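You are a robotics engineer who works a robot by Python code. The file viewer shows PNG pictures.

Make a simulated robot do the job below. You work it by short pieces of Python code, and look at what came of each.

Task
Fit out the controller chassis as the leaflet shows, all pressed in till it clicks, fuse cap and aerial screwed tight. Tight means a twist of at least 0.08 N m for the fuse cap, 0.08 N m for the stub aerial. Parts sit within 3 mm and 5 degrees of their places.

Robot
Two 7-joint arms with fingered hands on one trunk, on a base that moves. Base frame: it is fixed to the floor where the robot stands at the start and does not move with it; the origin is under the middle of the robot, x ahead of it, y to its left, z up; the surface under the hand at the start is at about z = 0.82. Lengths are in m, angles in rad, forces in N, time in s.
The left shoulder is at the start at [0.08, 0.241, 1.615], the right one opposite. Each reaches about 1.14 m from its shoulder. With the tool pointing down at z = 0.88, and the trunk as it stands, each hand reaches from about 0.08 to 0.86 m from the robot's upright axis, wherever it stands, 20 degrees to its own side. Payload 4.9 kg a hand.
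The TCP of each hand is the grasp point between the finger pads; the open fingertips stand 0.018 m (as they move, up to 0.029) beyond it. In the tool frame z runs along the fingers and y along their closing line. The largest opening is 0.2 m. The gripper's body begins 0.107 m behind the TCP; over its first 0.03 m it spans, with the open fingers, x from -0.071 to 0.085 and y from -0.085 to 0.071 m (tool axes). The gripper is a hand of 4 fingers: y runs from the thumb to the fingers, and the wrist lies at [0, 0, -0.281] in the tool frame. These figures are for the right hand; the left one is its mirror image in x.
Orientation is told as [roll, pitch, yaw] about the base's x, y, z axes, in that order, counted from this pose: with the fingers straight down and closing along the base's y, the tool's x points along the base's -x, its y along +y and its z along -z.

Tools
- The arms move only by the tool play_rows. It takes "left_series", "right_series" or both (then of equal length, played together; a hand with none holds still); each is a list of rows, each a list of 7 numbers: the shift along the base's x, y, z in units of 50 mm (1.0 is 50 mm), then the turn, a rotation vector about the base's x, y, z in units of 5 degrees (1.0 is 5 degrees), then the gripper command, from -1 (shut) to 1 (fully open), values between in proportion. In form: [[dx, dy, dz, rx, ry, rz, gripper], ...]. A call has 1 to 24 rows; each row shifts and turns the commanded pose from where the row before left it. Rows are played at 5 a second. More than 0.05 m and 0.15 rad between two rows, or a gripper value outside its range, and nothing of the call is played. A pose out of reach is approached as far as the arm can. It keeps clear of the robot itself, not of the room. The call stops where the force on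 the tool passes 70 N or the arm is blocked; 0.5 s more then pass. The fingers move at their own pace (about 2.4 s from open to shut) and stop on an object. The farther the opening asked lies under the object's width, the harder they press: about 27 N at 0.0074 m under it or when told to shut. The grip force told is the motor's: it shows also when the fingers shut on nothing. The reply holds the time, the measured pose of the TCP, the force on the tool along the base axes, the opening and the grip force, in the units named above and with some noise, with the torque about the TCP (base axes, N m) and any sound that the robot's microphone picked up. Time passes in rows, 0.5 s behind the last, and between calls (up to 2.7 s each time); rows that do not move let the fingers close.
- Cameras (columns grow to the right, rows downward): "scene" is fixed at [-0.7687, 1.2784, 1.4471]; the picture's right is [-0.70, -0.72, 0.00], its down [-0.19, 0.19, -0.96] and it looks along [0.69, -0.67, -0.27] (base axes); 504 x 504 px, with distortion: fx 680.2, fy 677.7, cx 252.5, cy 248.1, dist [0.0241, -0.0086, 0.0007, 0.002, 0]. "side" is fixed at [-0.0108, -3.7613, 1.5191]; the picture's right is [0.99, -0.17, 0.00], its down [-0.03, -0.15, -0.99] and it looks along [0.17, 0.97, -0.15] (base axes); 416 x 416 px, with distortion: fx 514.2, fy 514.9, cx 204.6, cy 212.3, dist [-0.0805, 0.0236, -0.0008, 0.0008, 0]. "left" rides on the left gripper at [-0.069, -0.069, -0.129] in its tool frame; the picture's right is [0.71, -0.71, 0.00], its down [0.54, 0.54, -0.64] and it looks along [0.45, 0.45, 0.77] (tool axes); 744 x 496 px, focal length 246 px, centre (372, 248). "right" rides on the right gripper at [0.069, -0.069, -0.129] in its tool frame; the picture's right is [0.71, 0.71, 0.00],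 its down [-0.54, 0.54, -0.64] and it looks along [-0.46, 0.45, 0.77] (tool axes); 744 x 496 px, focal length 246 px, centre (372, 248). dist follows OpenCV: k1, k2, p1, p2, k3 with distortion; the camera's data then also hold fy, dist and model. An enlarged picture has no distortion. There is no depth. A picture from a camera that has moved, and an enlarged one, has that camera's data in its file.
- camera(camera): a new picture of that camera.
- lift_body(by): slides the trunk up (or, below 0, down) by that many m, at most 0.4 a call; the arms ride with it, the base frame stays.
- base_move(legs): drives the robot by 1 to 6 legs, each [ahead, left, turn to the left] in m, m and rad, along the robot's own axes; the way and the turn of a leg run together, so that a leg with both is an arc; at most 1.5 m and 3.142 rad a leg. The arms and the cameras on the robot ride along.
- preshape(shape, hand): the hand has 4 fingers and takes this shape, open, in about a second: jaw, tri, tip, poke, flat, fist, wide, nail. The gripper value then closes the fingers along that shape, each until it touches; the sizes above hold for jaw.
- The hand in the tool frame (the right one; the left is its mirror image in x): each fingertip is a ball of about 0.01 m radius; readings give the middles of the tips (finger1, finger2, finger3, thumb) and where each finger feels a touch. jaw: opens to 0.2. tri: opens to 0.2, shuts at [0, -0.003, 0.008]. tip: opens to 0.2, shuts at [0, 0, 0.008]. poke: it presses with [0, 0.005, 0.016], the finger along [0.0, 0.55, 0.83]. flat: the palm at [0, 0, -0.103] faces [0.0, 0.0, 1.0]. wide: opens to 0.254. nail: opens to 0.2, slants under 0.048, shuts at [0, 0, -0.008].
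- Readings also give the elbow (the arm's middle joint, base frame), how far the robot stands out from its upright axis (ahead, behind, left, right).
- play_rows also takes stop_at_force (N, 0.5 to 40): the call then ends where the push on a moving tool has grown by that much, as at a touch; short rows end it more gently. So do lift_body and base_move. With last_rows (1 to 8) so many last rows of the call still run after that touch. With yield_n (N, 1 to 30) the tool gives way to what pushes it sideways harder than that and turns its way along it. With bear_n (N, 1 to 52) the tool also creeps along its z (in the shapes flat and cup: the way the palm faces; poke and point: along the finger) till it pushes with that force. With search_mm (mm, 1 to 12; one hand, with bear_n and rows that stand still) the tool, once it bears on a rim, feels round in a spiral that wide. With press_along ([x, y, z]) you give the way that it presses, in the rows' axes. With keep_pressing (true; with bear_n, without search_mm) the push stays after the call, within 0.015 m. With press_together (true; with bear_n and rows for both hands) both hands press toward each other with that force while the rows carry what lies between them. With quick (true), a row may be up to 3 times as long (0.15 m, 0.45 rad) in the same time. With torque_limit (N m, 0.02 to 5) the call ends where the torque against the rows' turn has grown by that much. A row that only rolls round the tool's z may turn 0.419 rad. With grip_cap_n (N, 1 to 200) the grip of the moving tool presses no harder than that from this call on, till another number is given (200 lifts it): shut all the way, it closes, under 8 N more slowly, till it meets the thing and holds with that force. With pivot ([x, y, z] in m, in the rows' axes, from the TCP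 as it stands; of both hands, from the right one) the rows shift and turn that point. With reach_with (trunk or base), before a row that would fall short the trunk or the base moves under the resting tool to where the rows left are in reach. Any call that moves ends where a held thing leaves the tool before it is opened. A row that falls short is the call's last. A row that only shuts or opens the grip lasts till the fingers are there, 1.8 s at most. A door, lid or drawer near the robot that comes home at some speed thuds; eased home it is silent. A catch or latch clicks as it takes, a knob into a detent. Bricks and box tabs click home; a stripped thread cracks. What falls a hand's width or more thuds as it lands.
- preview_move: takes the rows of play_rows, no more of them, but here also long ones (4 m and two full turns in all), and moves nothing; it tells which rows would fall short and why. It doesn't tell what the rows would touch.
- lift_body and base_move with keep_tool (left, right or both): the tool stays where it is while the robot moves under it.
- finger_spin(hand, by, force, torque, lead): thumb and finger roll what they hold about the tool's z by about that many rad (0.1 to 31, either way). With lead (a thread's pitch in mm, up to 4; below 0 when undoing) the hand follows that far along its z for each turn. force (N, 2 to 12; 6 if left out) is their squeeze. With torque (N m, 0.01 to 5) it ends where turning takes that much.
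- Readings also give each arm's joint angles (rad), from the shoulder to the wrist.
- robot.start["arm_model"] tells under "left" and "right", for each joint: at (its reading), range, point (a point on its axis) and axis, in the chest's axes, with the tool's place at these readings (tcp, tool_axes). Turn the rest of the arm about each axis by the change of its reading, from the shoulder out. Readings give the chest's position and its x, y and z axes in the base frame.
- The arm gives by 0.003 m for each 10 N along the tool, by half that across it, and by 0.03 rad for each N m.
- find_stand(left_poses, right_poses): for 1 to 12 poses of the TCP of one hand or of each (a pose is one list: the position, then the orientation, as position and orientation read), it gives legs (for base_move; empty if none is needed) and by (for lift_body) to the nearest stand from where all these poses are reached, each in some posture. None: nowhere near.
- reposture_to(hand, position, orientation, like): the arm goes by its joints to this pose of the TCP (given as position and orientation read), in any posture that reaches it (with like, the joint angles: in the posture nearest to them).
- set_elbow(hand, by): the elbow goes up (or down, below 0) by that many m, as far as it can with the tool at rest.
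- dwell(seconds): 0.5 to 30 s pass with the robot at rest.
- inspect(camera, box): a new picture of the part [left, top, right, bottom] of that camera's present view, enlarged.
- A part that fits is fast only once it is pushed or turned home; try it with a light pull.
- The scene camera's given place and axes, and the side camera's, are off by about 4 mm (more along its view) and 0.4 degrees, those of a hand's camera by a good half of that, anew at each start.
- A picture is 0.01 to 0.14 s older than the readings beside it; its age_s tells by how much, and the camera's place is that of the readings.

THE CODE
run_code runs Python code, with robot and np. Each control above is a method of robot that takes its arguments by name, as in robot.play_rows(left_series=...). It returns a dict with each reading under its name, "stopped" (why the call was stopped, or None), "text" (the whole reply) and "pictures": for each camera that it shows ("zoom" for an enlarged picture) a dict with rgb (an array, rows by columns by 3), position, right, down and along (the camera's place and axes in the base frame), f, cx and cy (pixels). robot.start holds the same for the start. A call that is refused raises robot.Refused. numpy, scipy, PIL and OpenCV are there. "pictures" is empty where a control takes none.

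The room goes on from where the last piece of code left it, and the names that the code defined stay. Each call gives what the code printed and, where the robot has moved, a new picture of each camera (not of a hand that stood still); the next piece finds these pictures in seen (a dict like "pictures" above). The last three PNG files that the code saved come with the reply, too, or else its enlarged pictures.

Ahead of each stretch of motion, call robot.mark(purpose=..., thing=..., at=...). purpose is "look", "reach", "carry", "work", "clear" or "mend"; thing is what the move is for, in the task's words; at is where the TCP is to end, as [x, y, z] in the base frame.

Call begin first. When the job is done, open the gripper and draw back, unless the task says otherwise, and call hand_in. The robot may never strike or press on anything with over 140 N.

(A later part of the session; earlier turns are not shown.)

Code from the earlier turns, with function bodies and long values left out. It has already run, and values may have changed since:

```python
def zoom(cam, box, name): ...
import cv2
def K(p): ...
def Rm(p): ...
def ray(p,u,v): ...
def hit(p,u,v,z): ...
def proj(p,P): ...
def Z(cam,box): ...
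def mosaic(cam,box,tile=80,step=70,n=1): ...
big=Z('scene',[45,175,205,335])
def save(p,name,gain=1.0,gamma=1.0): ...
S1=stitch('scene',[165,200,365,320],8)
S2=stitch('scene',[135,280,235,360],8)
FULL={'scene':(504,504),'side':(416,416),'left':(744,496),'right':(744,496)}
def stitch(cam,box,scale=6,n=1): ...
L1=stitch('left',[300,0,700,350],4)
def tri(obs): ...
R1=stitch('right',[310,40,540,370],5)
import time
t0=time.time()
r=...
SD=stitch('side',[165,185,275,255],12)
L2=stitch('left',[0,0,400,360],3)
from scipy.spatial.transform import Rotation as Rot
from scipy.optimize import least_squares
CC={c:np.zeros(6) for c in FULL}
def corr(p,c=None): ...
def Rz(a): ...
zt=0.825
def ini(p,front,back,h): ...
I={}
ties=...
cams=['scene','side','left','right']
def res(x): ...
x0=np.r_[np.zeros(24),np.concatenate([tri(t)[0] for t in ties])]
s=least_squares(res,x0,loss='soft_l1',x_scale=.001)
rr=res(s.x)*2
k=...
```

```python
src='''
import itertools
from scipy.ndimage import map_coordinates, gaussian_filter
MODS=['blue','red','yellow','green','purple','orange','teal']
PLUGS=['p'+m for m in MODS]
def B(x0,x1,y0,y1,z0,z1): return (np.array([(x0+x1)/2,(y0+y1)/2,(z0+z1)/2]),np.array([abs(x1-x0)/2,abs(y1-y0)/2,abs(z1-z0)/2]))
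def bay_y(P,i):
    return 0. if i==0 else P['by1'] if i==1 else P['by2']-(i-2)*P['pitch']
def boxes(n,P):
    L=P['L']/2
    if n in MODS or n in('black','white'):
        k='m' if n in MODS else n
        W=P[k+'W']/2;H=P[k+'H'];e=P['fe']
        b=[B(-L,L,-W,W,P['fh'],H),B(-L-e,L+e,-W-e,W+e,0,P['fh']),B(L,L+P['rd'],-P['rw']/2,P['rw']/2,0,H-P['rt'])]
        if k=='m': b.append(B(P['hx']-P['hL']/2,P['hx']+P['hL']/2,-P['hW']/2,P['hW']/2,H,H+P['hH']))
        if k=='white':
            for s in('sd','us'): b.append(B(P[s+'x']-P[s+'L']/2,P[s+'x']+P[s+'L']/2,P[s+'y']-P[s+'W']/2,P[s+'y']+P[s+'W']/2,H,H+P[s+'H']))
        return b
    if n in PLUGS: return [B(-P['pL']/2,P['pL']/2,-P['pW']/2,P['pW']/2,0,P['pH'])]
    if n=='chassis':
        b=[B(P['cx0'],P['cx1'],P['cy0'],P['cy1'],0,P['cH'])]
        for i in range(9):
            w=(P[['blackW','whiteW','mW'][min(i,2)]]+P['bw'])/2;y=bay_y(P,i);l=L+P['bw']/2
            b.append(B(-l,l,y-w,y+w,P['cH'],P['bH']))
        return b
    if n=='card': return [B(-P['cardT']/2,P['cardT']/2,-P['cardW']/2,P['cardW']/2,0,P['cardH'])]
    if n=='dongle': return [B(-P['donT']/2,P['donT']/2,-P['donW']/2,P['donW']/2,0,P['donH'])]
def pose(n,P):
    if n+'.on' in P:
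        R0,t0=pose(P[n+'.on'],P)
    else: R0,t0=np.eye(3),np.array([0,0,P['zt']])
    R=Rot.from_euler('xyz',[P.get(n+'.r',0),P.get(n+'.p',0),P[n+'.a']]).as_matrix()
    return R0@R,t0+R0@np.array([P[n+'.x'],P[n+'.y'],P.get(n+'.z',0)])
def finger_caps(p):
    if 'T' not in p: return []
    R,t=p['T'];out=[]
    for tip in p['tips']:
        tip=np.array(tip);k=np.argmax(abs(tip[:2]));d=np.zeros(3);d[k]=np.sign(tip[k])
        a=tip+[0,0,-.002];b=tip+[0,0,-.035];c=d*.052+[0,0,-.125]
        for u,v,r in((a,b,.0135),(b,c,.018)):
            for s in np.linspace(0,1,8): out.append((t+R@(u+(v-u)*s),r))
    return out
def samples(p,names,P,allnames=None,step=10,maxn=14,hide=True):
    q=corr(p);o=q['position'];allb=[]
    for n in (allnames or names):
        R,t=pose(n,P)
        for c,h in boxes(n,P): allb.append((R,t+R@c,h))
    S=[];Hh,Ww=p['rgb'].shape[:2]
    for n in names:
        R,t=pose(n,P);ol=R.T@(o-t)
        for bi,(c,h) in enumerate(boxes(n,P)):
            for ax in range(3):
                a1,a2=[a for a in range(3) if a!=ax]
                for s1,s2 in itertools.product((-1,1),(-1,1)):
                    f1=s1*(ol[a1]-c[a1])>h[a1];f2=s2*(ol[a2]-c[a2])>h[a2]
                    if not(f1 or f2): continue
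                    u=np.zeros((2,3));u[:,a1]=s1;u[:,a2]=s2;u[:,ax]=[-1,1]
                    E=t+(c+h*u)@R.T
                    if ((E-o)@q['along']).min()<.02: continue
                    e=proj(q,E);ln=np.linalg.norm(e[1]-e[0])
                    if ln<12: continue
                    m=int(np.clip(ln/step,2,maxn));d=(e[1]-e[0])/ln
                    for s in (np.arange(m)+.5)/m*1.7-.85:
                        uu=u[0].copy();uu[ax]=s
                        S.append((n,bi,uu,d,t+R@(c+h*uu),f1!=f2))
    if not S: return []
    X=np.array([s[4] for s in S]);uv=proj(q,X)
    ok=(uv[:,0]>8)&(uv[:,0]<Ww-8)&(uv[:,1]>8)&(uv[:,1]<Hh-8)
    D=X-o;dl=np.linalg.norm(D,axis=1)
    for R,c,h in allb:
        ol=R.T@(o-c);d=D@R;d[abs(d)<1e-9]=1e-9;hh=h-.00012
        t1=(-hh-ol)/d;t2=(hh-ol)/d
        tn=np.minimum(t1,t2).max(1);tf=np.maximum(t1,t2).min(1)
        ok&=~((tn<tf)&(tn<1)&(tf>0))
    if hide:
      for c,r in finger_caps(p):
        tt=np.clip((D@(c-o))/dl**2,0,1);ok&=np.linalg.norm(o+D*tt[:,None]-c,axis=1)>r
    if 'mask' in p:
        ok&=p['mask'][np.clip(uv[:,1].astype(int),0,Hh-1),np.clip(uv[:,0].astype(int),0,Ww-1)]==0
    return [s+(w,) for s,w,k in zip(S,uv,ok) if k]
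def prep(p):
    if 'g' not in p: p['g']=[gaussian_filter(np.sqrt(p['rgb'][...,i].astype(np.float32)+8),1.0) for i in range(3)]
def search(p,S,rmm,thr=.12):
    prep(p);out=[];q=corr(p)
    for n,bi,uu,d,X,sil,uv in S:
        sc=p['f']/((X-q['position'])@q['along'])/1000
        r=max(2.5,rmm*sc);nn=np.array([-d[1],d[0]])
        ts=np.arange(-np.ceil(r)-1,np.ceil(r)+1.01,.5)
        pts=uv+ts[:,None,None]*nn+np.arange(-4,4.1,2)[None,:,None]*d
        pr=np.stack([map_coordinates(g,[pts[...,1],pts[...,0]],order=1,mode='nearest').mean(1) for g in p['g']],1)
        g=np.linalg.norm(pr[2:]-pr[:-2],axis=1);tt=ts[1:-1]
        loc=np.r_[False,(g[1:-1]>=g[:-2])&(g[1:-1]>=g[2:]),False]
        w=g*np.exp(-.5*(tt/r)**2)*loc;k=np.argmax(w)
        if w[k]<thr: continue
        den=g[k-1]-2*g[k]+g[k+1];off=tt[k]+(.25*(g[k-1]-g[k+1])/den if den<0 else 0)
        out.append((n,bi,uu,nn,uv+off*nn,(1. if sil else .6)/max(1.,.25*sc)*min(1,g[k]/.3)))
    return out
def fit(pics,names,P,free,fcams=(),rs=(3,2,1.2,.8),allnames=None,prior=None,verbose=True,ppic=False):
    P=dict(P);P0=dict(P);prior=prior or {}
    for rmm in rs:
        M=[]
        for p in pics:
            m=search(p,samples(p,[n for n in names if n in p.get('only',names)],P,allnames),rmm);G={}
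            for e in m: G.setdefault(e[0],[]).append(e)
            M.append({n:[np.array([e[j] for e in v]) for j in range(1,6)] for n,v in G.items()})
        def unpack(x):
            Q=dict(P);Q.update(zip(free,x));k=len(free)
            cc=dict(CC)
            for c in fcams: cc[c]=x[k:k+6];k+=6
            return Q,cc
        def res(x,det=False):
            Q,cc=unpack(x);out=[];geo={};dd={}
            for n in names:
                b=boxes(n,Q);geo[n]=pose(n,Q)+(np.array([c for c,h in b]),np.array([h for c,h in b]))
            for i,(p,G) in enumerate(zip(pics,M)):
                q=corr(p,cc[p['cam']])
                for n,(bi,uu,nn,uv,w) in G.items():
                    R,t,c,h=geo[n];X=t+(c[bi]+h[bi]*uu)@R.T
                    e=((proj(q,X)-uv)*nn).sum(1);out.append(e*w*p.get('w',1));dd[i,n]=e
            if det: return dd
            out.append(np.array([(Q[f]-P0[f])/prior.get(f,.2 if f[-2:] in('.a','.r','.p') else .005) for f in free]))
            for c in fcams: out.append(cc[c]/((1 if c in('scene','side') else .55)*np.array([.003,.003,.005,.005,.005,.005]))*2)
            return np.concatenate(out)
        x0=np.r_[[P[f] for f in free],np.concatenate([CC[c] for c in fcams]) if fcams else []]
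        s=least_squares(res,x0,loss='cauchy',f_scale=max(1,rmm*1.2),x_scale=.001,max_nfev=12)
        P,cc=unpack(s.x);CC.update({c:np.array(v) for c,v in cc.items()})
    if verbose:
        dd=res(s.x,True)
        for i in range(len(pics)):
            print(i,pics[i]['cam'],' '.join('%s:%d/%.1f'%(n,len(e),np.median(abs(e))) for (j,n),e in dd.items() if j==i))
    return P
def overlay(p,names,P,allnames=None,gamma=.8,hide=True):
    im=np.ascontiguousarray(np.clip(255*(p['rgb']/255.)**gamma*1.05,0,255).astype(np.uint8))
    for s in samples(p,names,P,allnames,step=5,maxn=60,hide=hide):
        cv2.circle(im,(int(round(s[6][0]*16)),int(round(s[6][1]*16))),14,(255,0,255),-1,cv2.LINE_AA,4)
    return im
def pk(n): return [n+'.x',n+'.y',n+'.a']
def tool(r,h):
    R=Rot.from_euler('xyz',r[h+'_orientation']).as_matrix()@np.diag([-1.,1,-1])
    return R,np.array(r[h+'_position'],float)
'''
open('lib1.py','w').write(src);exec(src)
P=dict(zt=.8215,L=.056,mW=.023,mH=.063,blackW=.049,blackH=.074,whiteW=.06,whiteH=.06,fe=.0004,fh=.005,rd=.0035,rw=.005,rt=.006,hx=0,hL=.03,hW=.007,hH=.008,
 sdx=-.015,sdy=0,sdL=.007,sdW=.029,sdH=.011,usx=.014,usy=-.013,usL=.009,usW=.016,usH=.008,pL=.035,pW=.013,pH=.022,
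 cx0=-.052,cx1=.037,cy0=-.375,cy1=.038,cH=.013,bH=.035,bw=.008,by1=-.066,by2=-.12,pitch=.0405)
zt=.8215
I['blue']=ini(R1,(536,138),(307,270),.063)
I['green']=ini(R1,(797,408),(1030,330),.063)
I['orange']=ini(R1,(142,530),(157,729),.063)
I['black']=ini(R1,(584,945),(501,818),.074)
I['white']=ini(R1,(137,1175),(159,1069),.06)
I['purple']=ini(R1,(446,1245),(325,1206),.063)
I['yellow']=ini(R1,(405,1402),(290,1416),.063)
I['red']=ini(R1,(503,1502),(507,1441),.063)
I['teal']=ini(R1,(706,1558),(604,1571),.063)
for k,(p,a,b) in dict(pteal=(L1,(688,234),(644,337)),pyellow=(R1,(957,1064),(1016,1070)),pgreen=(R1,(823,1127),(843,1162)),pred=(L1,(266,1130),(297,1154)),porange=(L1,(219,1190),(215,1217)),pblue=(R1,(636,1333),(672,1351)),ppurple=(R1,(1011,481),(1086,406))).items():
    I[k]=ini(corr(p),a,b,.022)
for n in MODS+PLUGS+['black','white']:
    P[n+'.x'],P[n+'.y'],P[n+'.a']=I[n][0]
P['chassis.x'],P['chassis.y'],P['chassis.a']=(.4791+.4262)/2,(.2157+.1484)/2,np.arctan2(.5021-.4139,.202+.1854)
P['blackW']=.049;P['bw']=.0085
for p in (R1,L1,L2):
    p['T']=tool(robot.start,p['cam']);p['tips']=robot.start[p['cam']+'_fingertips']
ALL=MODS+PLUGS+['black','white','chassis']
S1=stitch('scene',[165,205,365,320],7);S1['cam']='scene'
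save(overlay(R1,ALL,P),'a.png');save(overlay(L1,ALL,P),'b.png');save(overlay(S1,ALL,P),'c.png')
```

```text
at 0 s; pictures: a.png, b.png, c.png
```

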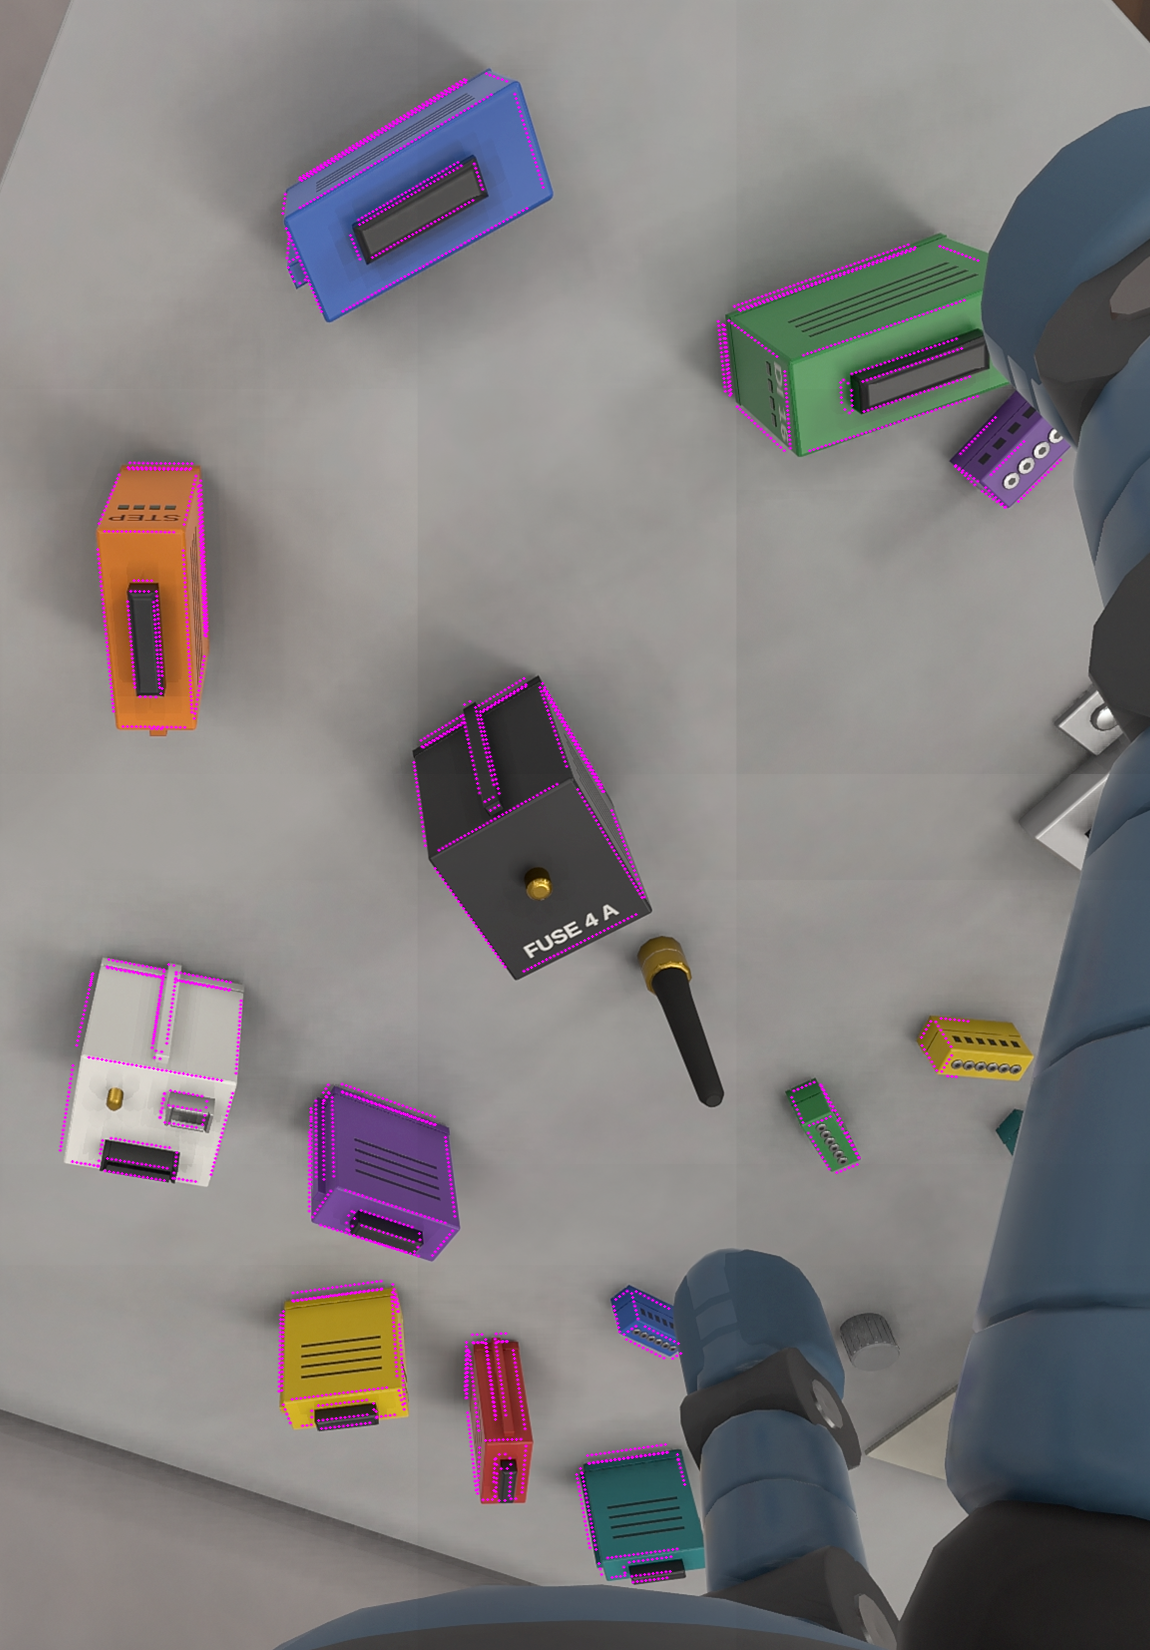

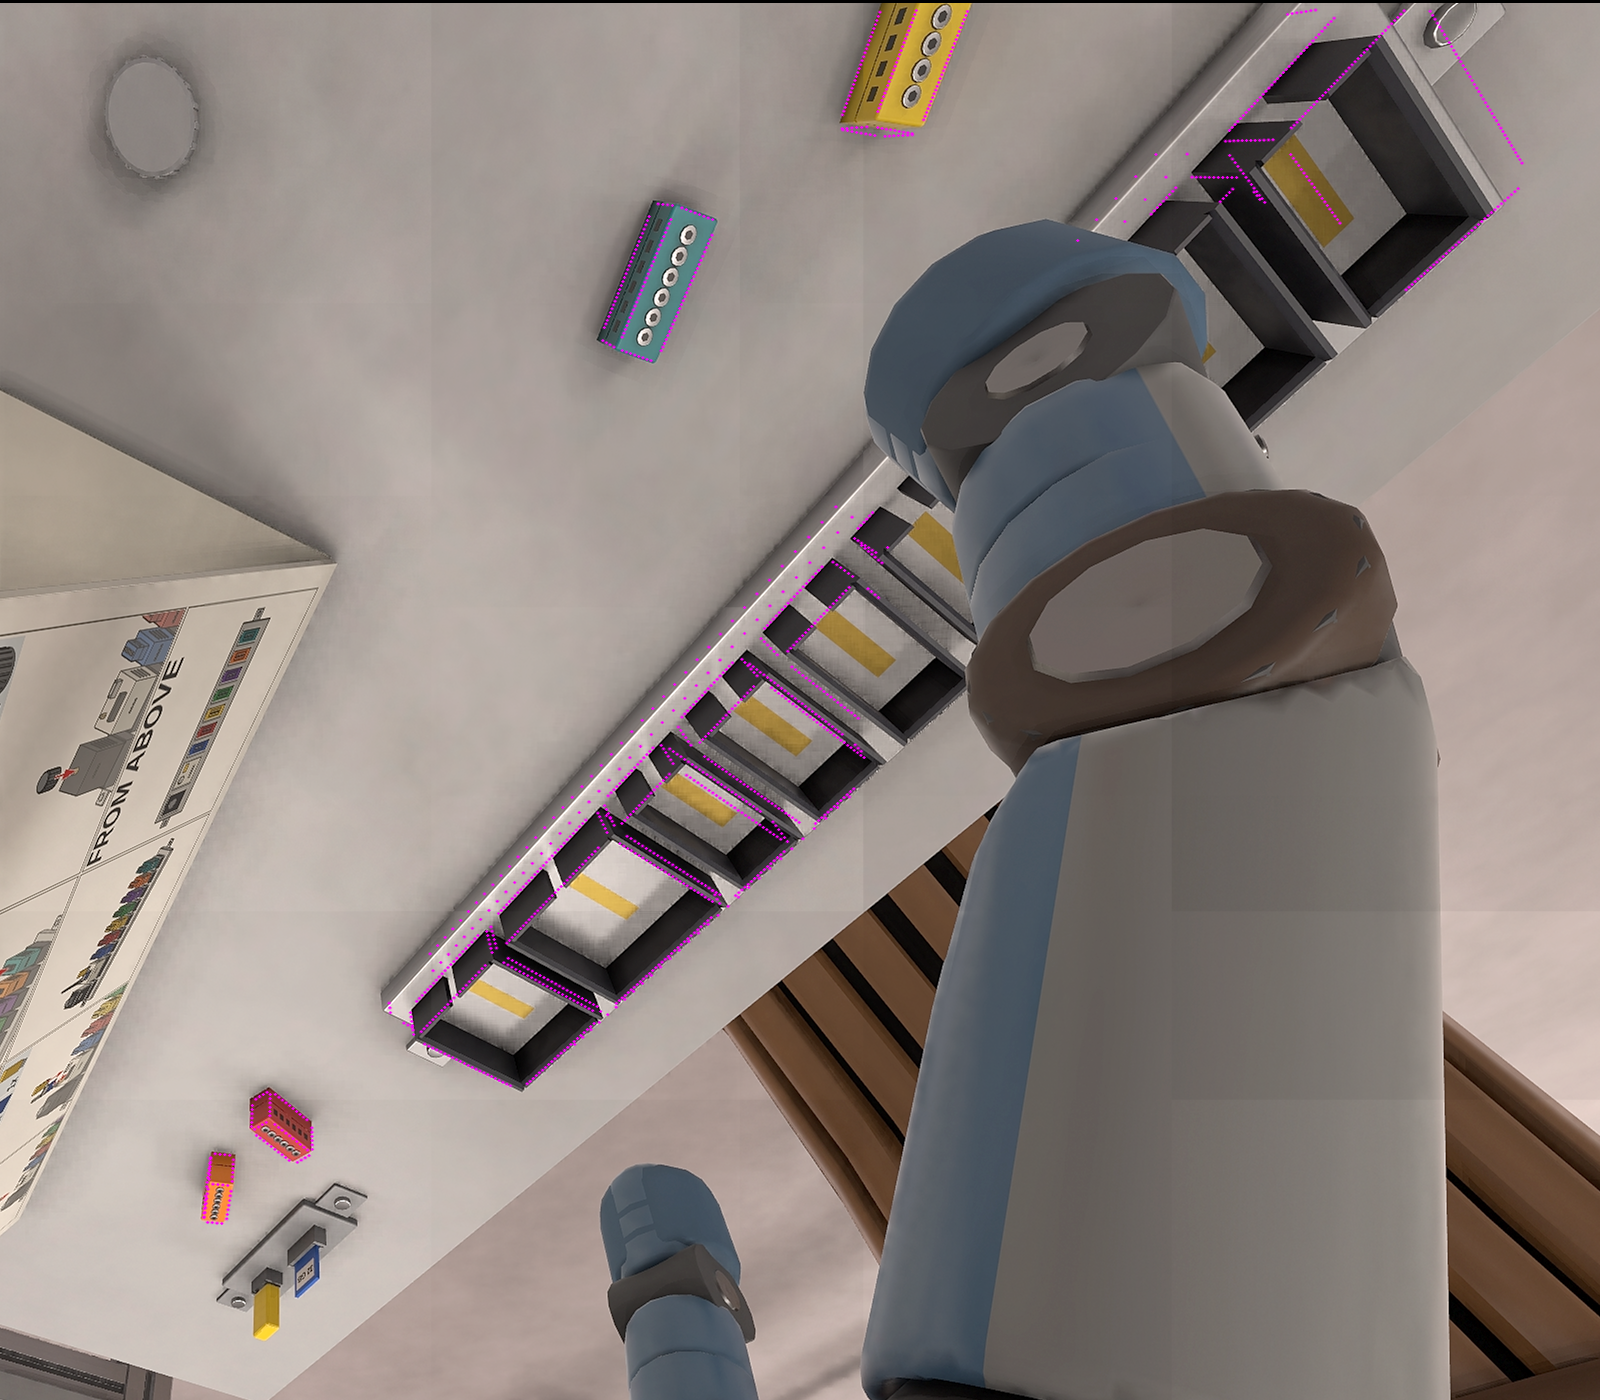

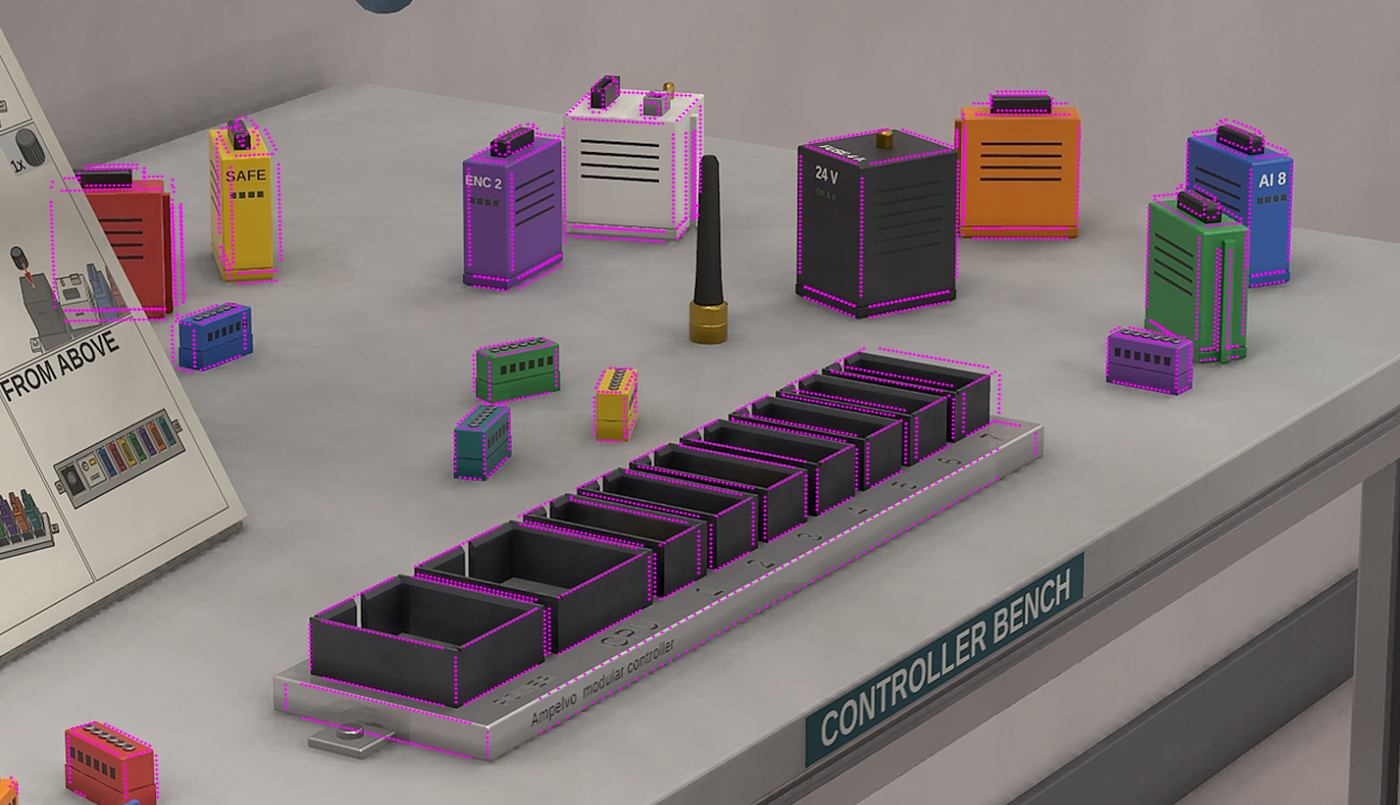

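```python
def mask(p,*polys):
    m=np.zeros(p['rgb'].shape[:2],np.uint8)
    for q in polys: cv2.fillPoly(m,[np.int32(q)],1)
    p['mask']=m
mask(S1,[(0,20),(255,520),(0,670)])
mask(R1,[(1150,100),(1020,150),(975,300),(1000,390),(1065,450),(1090,750),(1030,1060),(935,1500),(1150,1650)],[(670,1270),(750,1240),(840,1300),(870,1650),(700,1650)])
mask(L1,[(860,400),(900,290),(1040,210),(1190,250),(1440,680),(1440,1400),(860,1400),(1000,780),(950,520)])
for p in (R1,L1): p['T0']=p.pop('T')
P.update(by1=-.0665,by2=-.1215,pitch=.039,bw=.007,cx1=.04,cy0=-.378,cy1=.036,mH=.0615,whiteW=.059)
for n in ['yellow','red','teal','purple']:
    print(n,P[n+'.x'],P[n+'.y'])
P['yellow.y']+=.004;P['red.y']+=.005;P['teal.y']+=.005;P['yellow.x']+=.002;P['red.x']+=.003;P['teal.x']+=.003
S2['only']=['pred','porange'];SD['only']=MODS+['black','white','pteal','pyellow','pgreen','pblue']
dims=['zt','L','mW','mH','blackW','blackH','whiteW','whiteH','rd','rw','rt','hx','hL','hW','hH','sdx','sdy','sdL','sdW','sdH','usx','usy','usL','usW','usH','pL','pW','pH','cx0','cx1','cy0','cy1','cH','bH','bw','by1','by2','pitch']
t0=time.time()
P=fit([R1,L1,S1,S2,SD],ALL,P,dims+sum([pk(n) for n in ALL],[]),fcams=cams,rs=(3,2,1.2,.8))
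print(time.time()-t0)
print({k:round(P[k]*1000,1) for k in dims})
for n in ALL: print(n,round(P[n+'.x'],4),round(P[n+'.y'],4),round(np.degrees(P[n+'.a']),1))
print(CC)
save(overlay(R1,ALL,P),'a.png');save(overlay(L1,ALL,P),'b.png');save(overlay(S1,ALL,P),'c.png')
```

```text
yellow 0.9535669754597185 -0.15508625346609503
red 0.9358375600431146 -0.058060835157788926
teal 0.9372180634940115 0.0749329387361542
purple 0.851410280800194 -0.23796624585264195
0 right blue:153/0.8 red:122/0.5 yellow:119/0.7 green:169/0.5 purple:158/0.6 orange:162/0.8 teal:84/0.3 pblue:24/0.3 pyellow:40/0.1 pgreen:33/0.4 ppurple:35/0.4 pteal:5/0.3 black:197/0.6 white:178/0.4 chassis:8/0.6
1 left pred:27/0.2 pyellow:41/0.3 porange:21/0.2 pteal:54/0.2 chassis:566/0.6
2 scene blue:73/0.3 red:80/0.7 yellow:85/0.4 green:121/0.5 purple:100/0.3 orange:111/0.5 pblue:32/0.8 pred:32/0.4 pyellow:27/0.4 pgreen:35/0.8 ppurple:39/0.8 porange:3/0.2 pteal:30/0.3 black:119/0.5 white:162/0.6 chassis:550/0.6
3 scene pred:47/0.4 porange:43/0.3
4 side blue:113/0.8 red:41/0.5 yellow:73/0.6 green:105/0.8 purple:53/0.5 orange:74/0.8 teal:35/0.7 pblue:21/0.7 pyellow:26/0.5 pgreen:15/0.7 pteal:17/0.6 black:113/0.6 white:138/0.5
30.183115243911743
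{'zt': np.float64(822.9), 'L': np.float64(57.5), 'mW': np.float64(23.2), 'mH': np.float64(60.7), 'blackW': np.float64(49.6), 'blackH': np.float64(72.6), 'whiteW': np.float64(57.8), 'whiteH': np.float64(60.2), 'rd': np.float64(3.4), 'rw': np.float64(4.8), 'rt': np.float64(3.9), 'hx': np.float64(-0.2), 'hL': np.float64(29.7), 'hW': np.float64(7.7), 'hH': np.float64(7.3), 'sdx': np.float64(-14.9), 'sdy': np.float64(-0.0), 'sdL': np.float64(6.5), 'sdW': np.float64(29.1), 'sdH': np.float64(10.6), 'usx': np.float64(15.8), 'usy': np.float64(-13.8), 'usL': np.float64(7.4), 'usW': np.float64(17.2), 'usH': np.float64(7.8), 'pL': np.float64(35.7), 'pW': np.float64(13.7), 'pH': np.float64(21.2), 'cx0': np.float64(-51.1), 'cx1': np.float64(43.6), 'cy0': np.float64(-380.6), 'cy1': np.float64(36.2), 'cH': np.float64(13.9), 'bH': np.float64(36.0), 'bw': np.float64(6.7), 'by1': np.float64(-69.6), 'by2': np.float64(-124.3), 'pitch': np.float64(38.1)}
blue 0.6097 -0.4868 -18.9
red 0.9367 -0.0532 -132.5
yellow 0.9548 -0.1521 -33.8
green 0.5447 -0.3755 154.6
purple 0.8516 -0.2359 -70.9
orange 0.7301 -0.4654 44.8
teal 0.9378 0.0803 -27.8
pblue 0.8425 -0.0429 101.3
pred 0.4639 0.32 174.7
pyellow 0.6406 -0.0996 128.8
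pgreen 0.7082 -0.1043 81.2
ppurple 0.5202 -0.3133 -169.8
porange 0.4527 0.3834 124.3
pteal 0.6428 -0.0226 119.0
black 0.6997 -0.3285 -101.0
white 0.8768 -0.3424 -149.2
chassis 0.4532 0.1804 12.7
{'scene': array([-0.    , -0.0074,  0.008 , -0.0122,  0.0012,  0.0021]), 'side': array([ 0.0001,  0.0041, -0.0005,  0.002 , -0.0016,  0.0061]), 'left': array([-0.0001, -0.0042,  0.001 , -0.004 ,  0.0008,  0.0086]), 'right': array([ 0.0001,  0.0004, -0.0004,  0.0002,  0.0033,  0.0023])}
at 0 s; pictures: a.png, b.png, c.png
```

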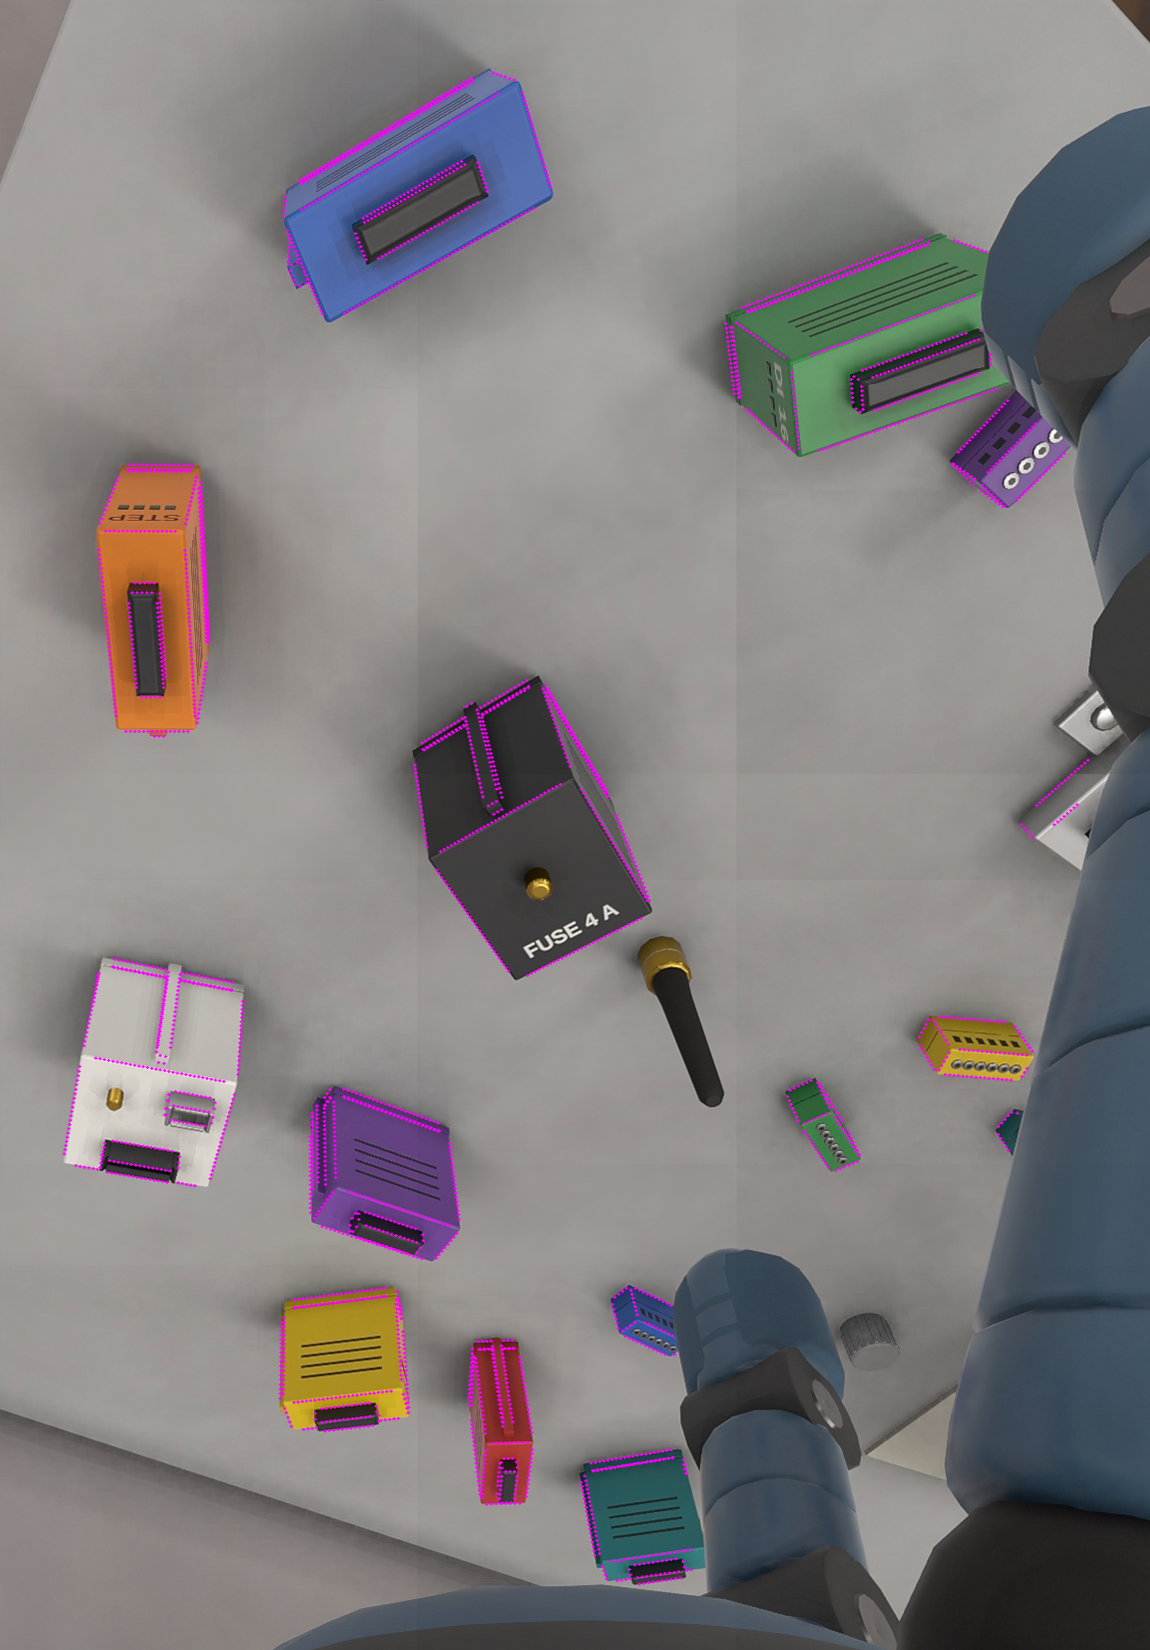

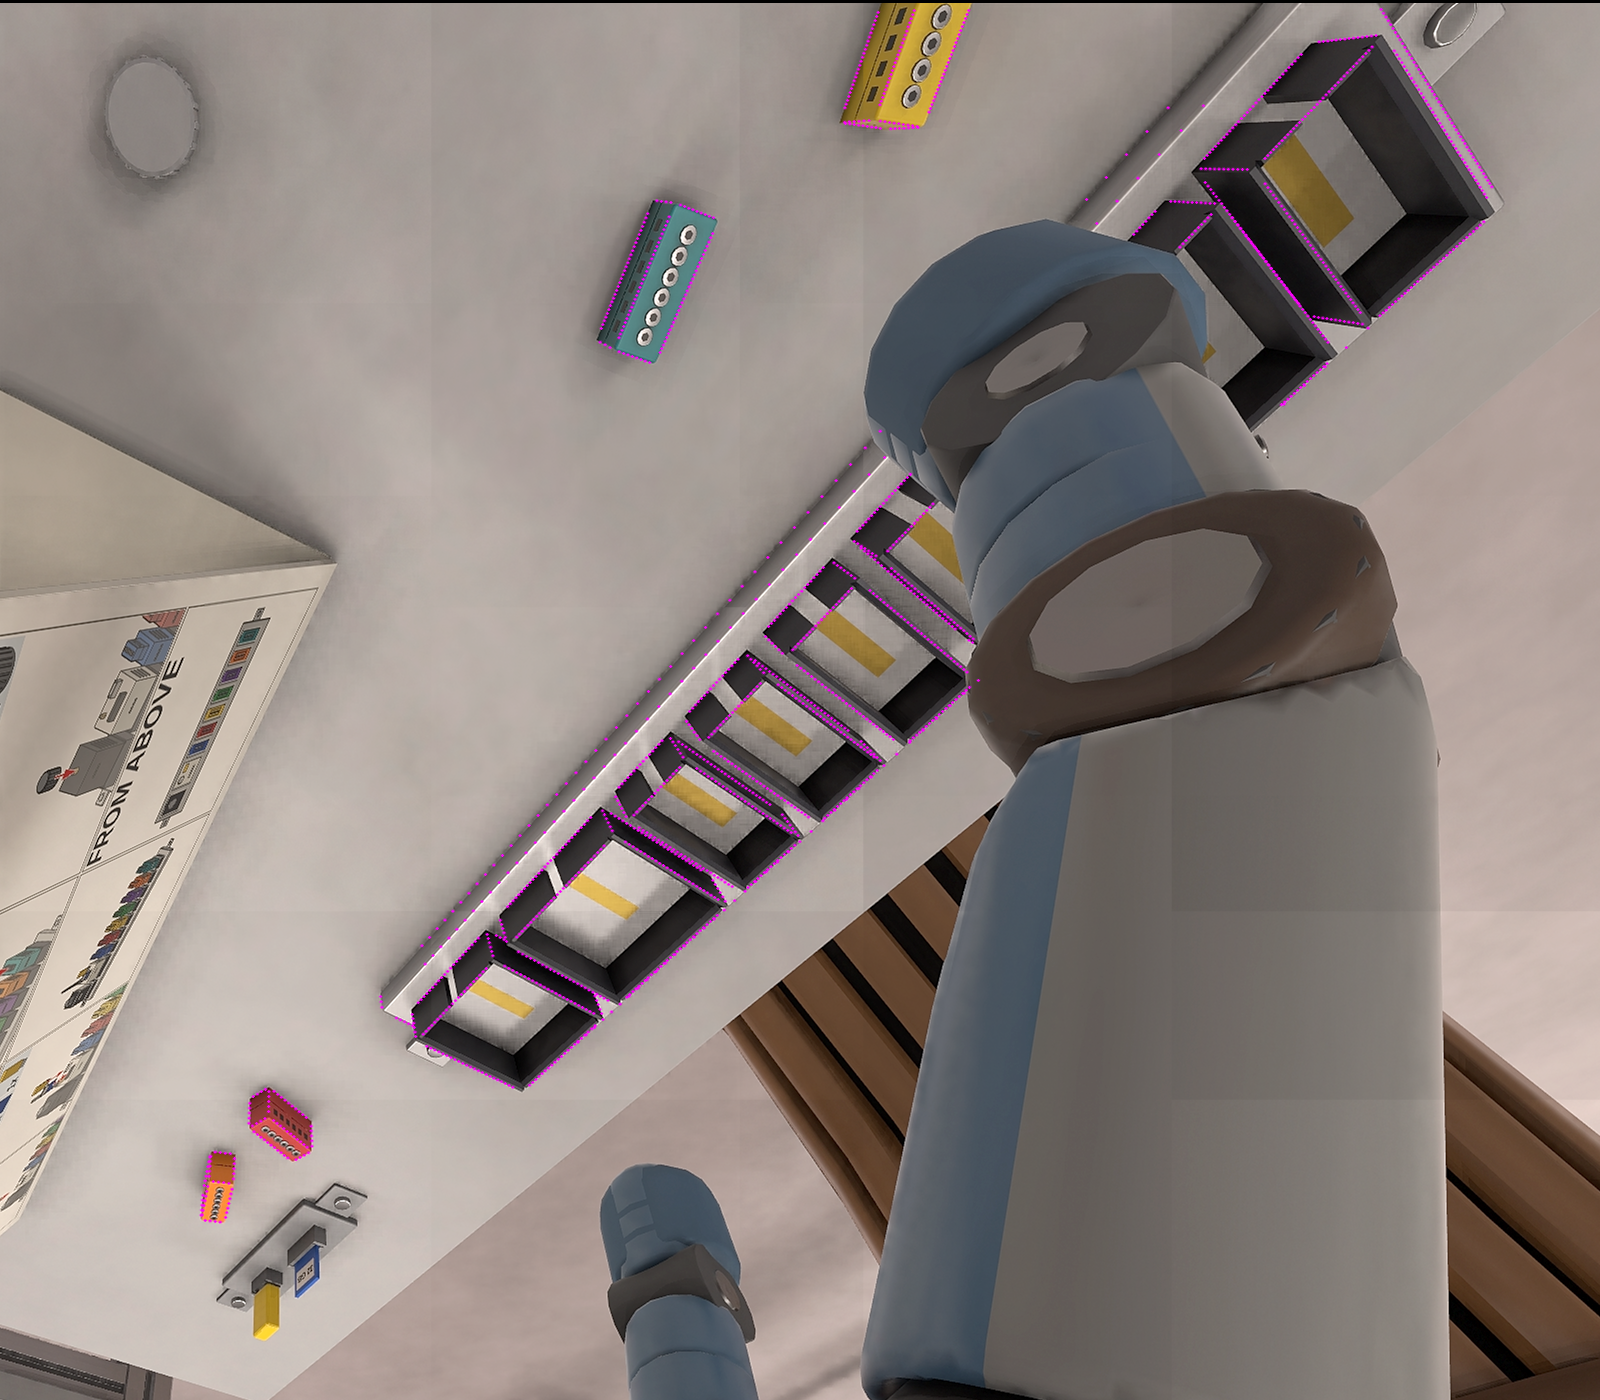

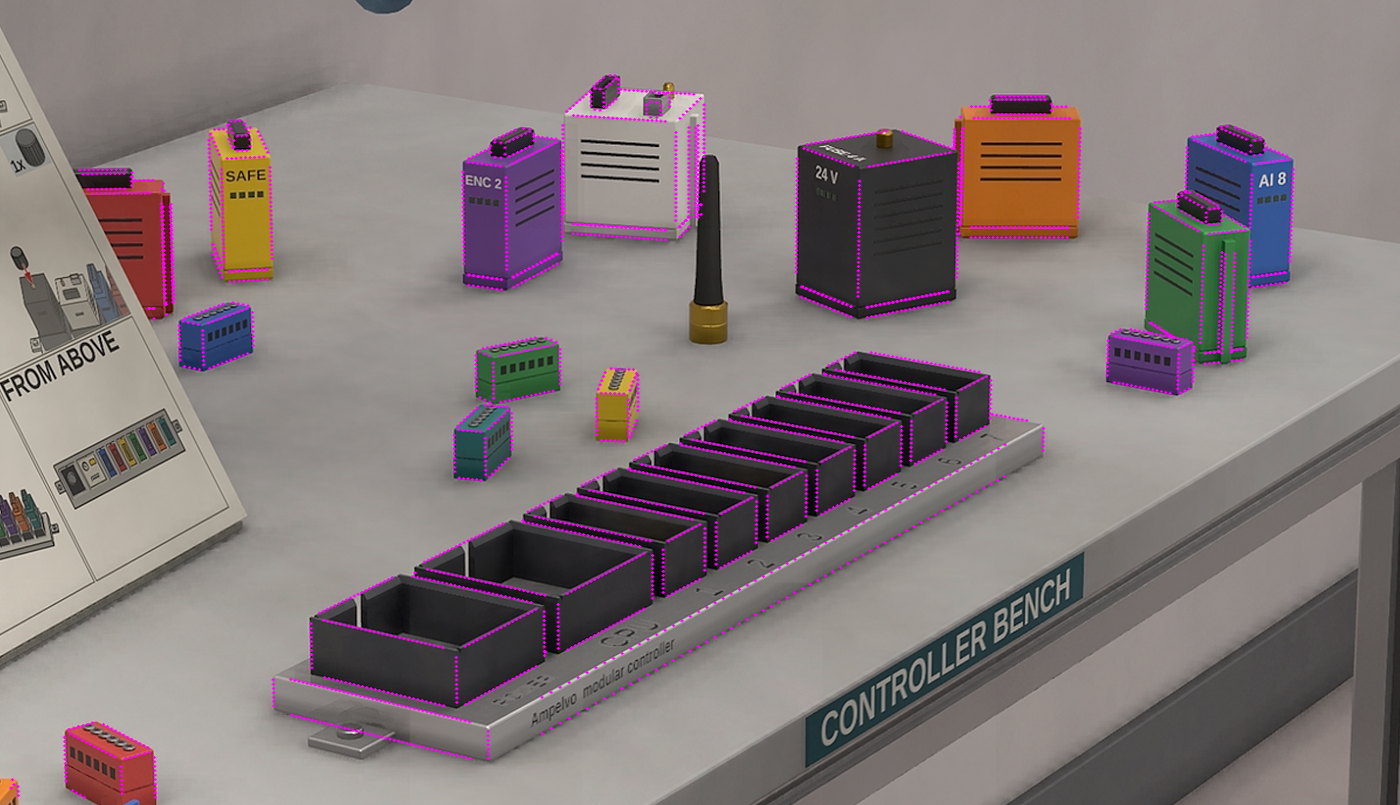

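```python
big['cam']='scene'
print('leaflet top right',tri([(corr(big),337,29),(corr(SD),650,72)]),'top left',tri([(corr(big),10,124),(corr(SD),383,32)]))
zt=P['zt']
print('bottom',hit(corr(big),485,326,zt+.004),hit(corr(big),197,490,zt+.004),hit(corr(L2),734,208,zt))
sc=dict(robot.start['pictures']['scene'],cam='scene')
for uv in [(153,378),(386,241),(212,217)]: print('table corner',hit(corr(sc),*uv,zt))
A=stitch('side',[70,40,300,380],4);save(A,'a.png',1.1,.85)
A=stitch('scene',[100,240,504,504],3);save(A,'b.png',1.1,.8)
def bay(i):
    R,t=pose('chassis',P);return t+R@np.array([0,bay_y(P,i),P['cH']])
poses=[[P[n+'.x'],P[n+'.y'],.885,0,0,P[n+'.a']+np.pi/2] for n in ['white','yellow','red','teal','green','orange']]+[list(bay(i)[:2])+[.9,0,0,P['chassis.a']+np.pi/2] for i in (0,8)]
print(robot.find_stand(right_poses=[[float(x) for x in p] for p in poses])['text'])
```

```text
leaflet top right (array([0.7728, 0.1633, 1.0919]), array([0.0005, 0.0005])) top left (array([0.6565, 0.5429, 1.0865]), array([0.0019, 0.0019]))
bottom [0.6526 0.101  0.8269] [0.5151 0.4934 0.8269] [0.8311 0.1624 0.8229]
table corner [0.2553 0.5555 0.8229]
table corner [ 0.5188 -0.6155  0.8229]
table corner [ 1.1988 -0.4231  0.8229]
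legs: [[0.3, 0.15, 0.0]]
by: -0.1
at 0 s; pictures: scene, side, a.png, b.png
```

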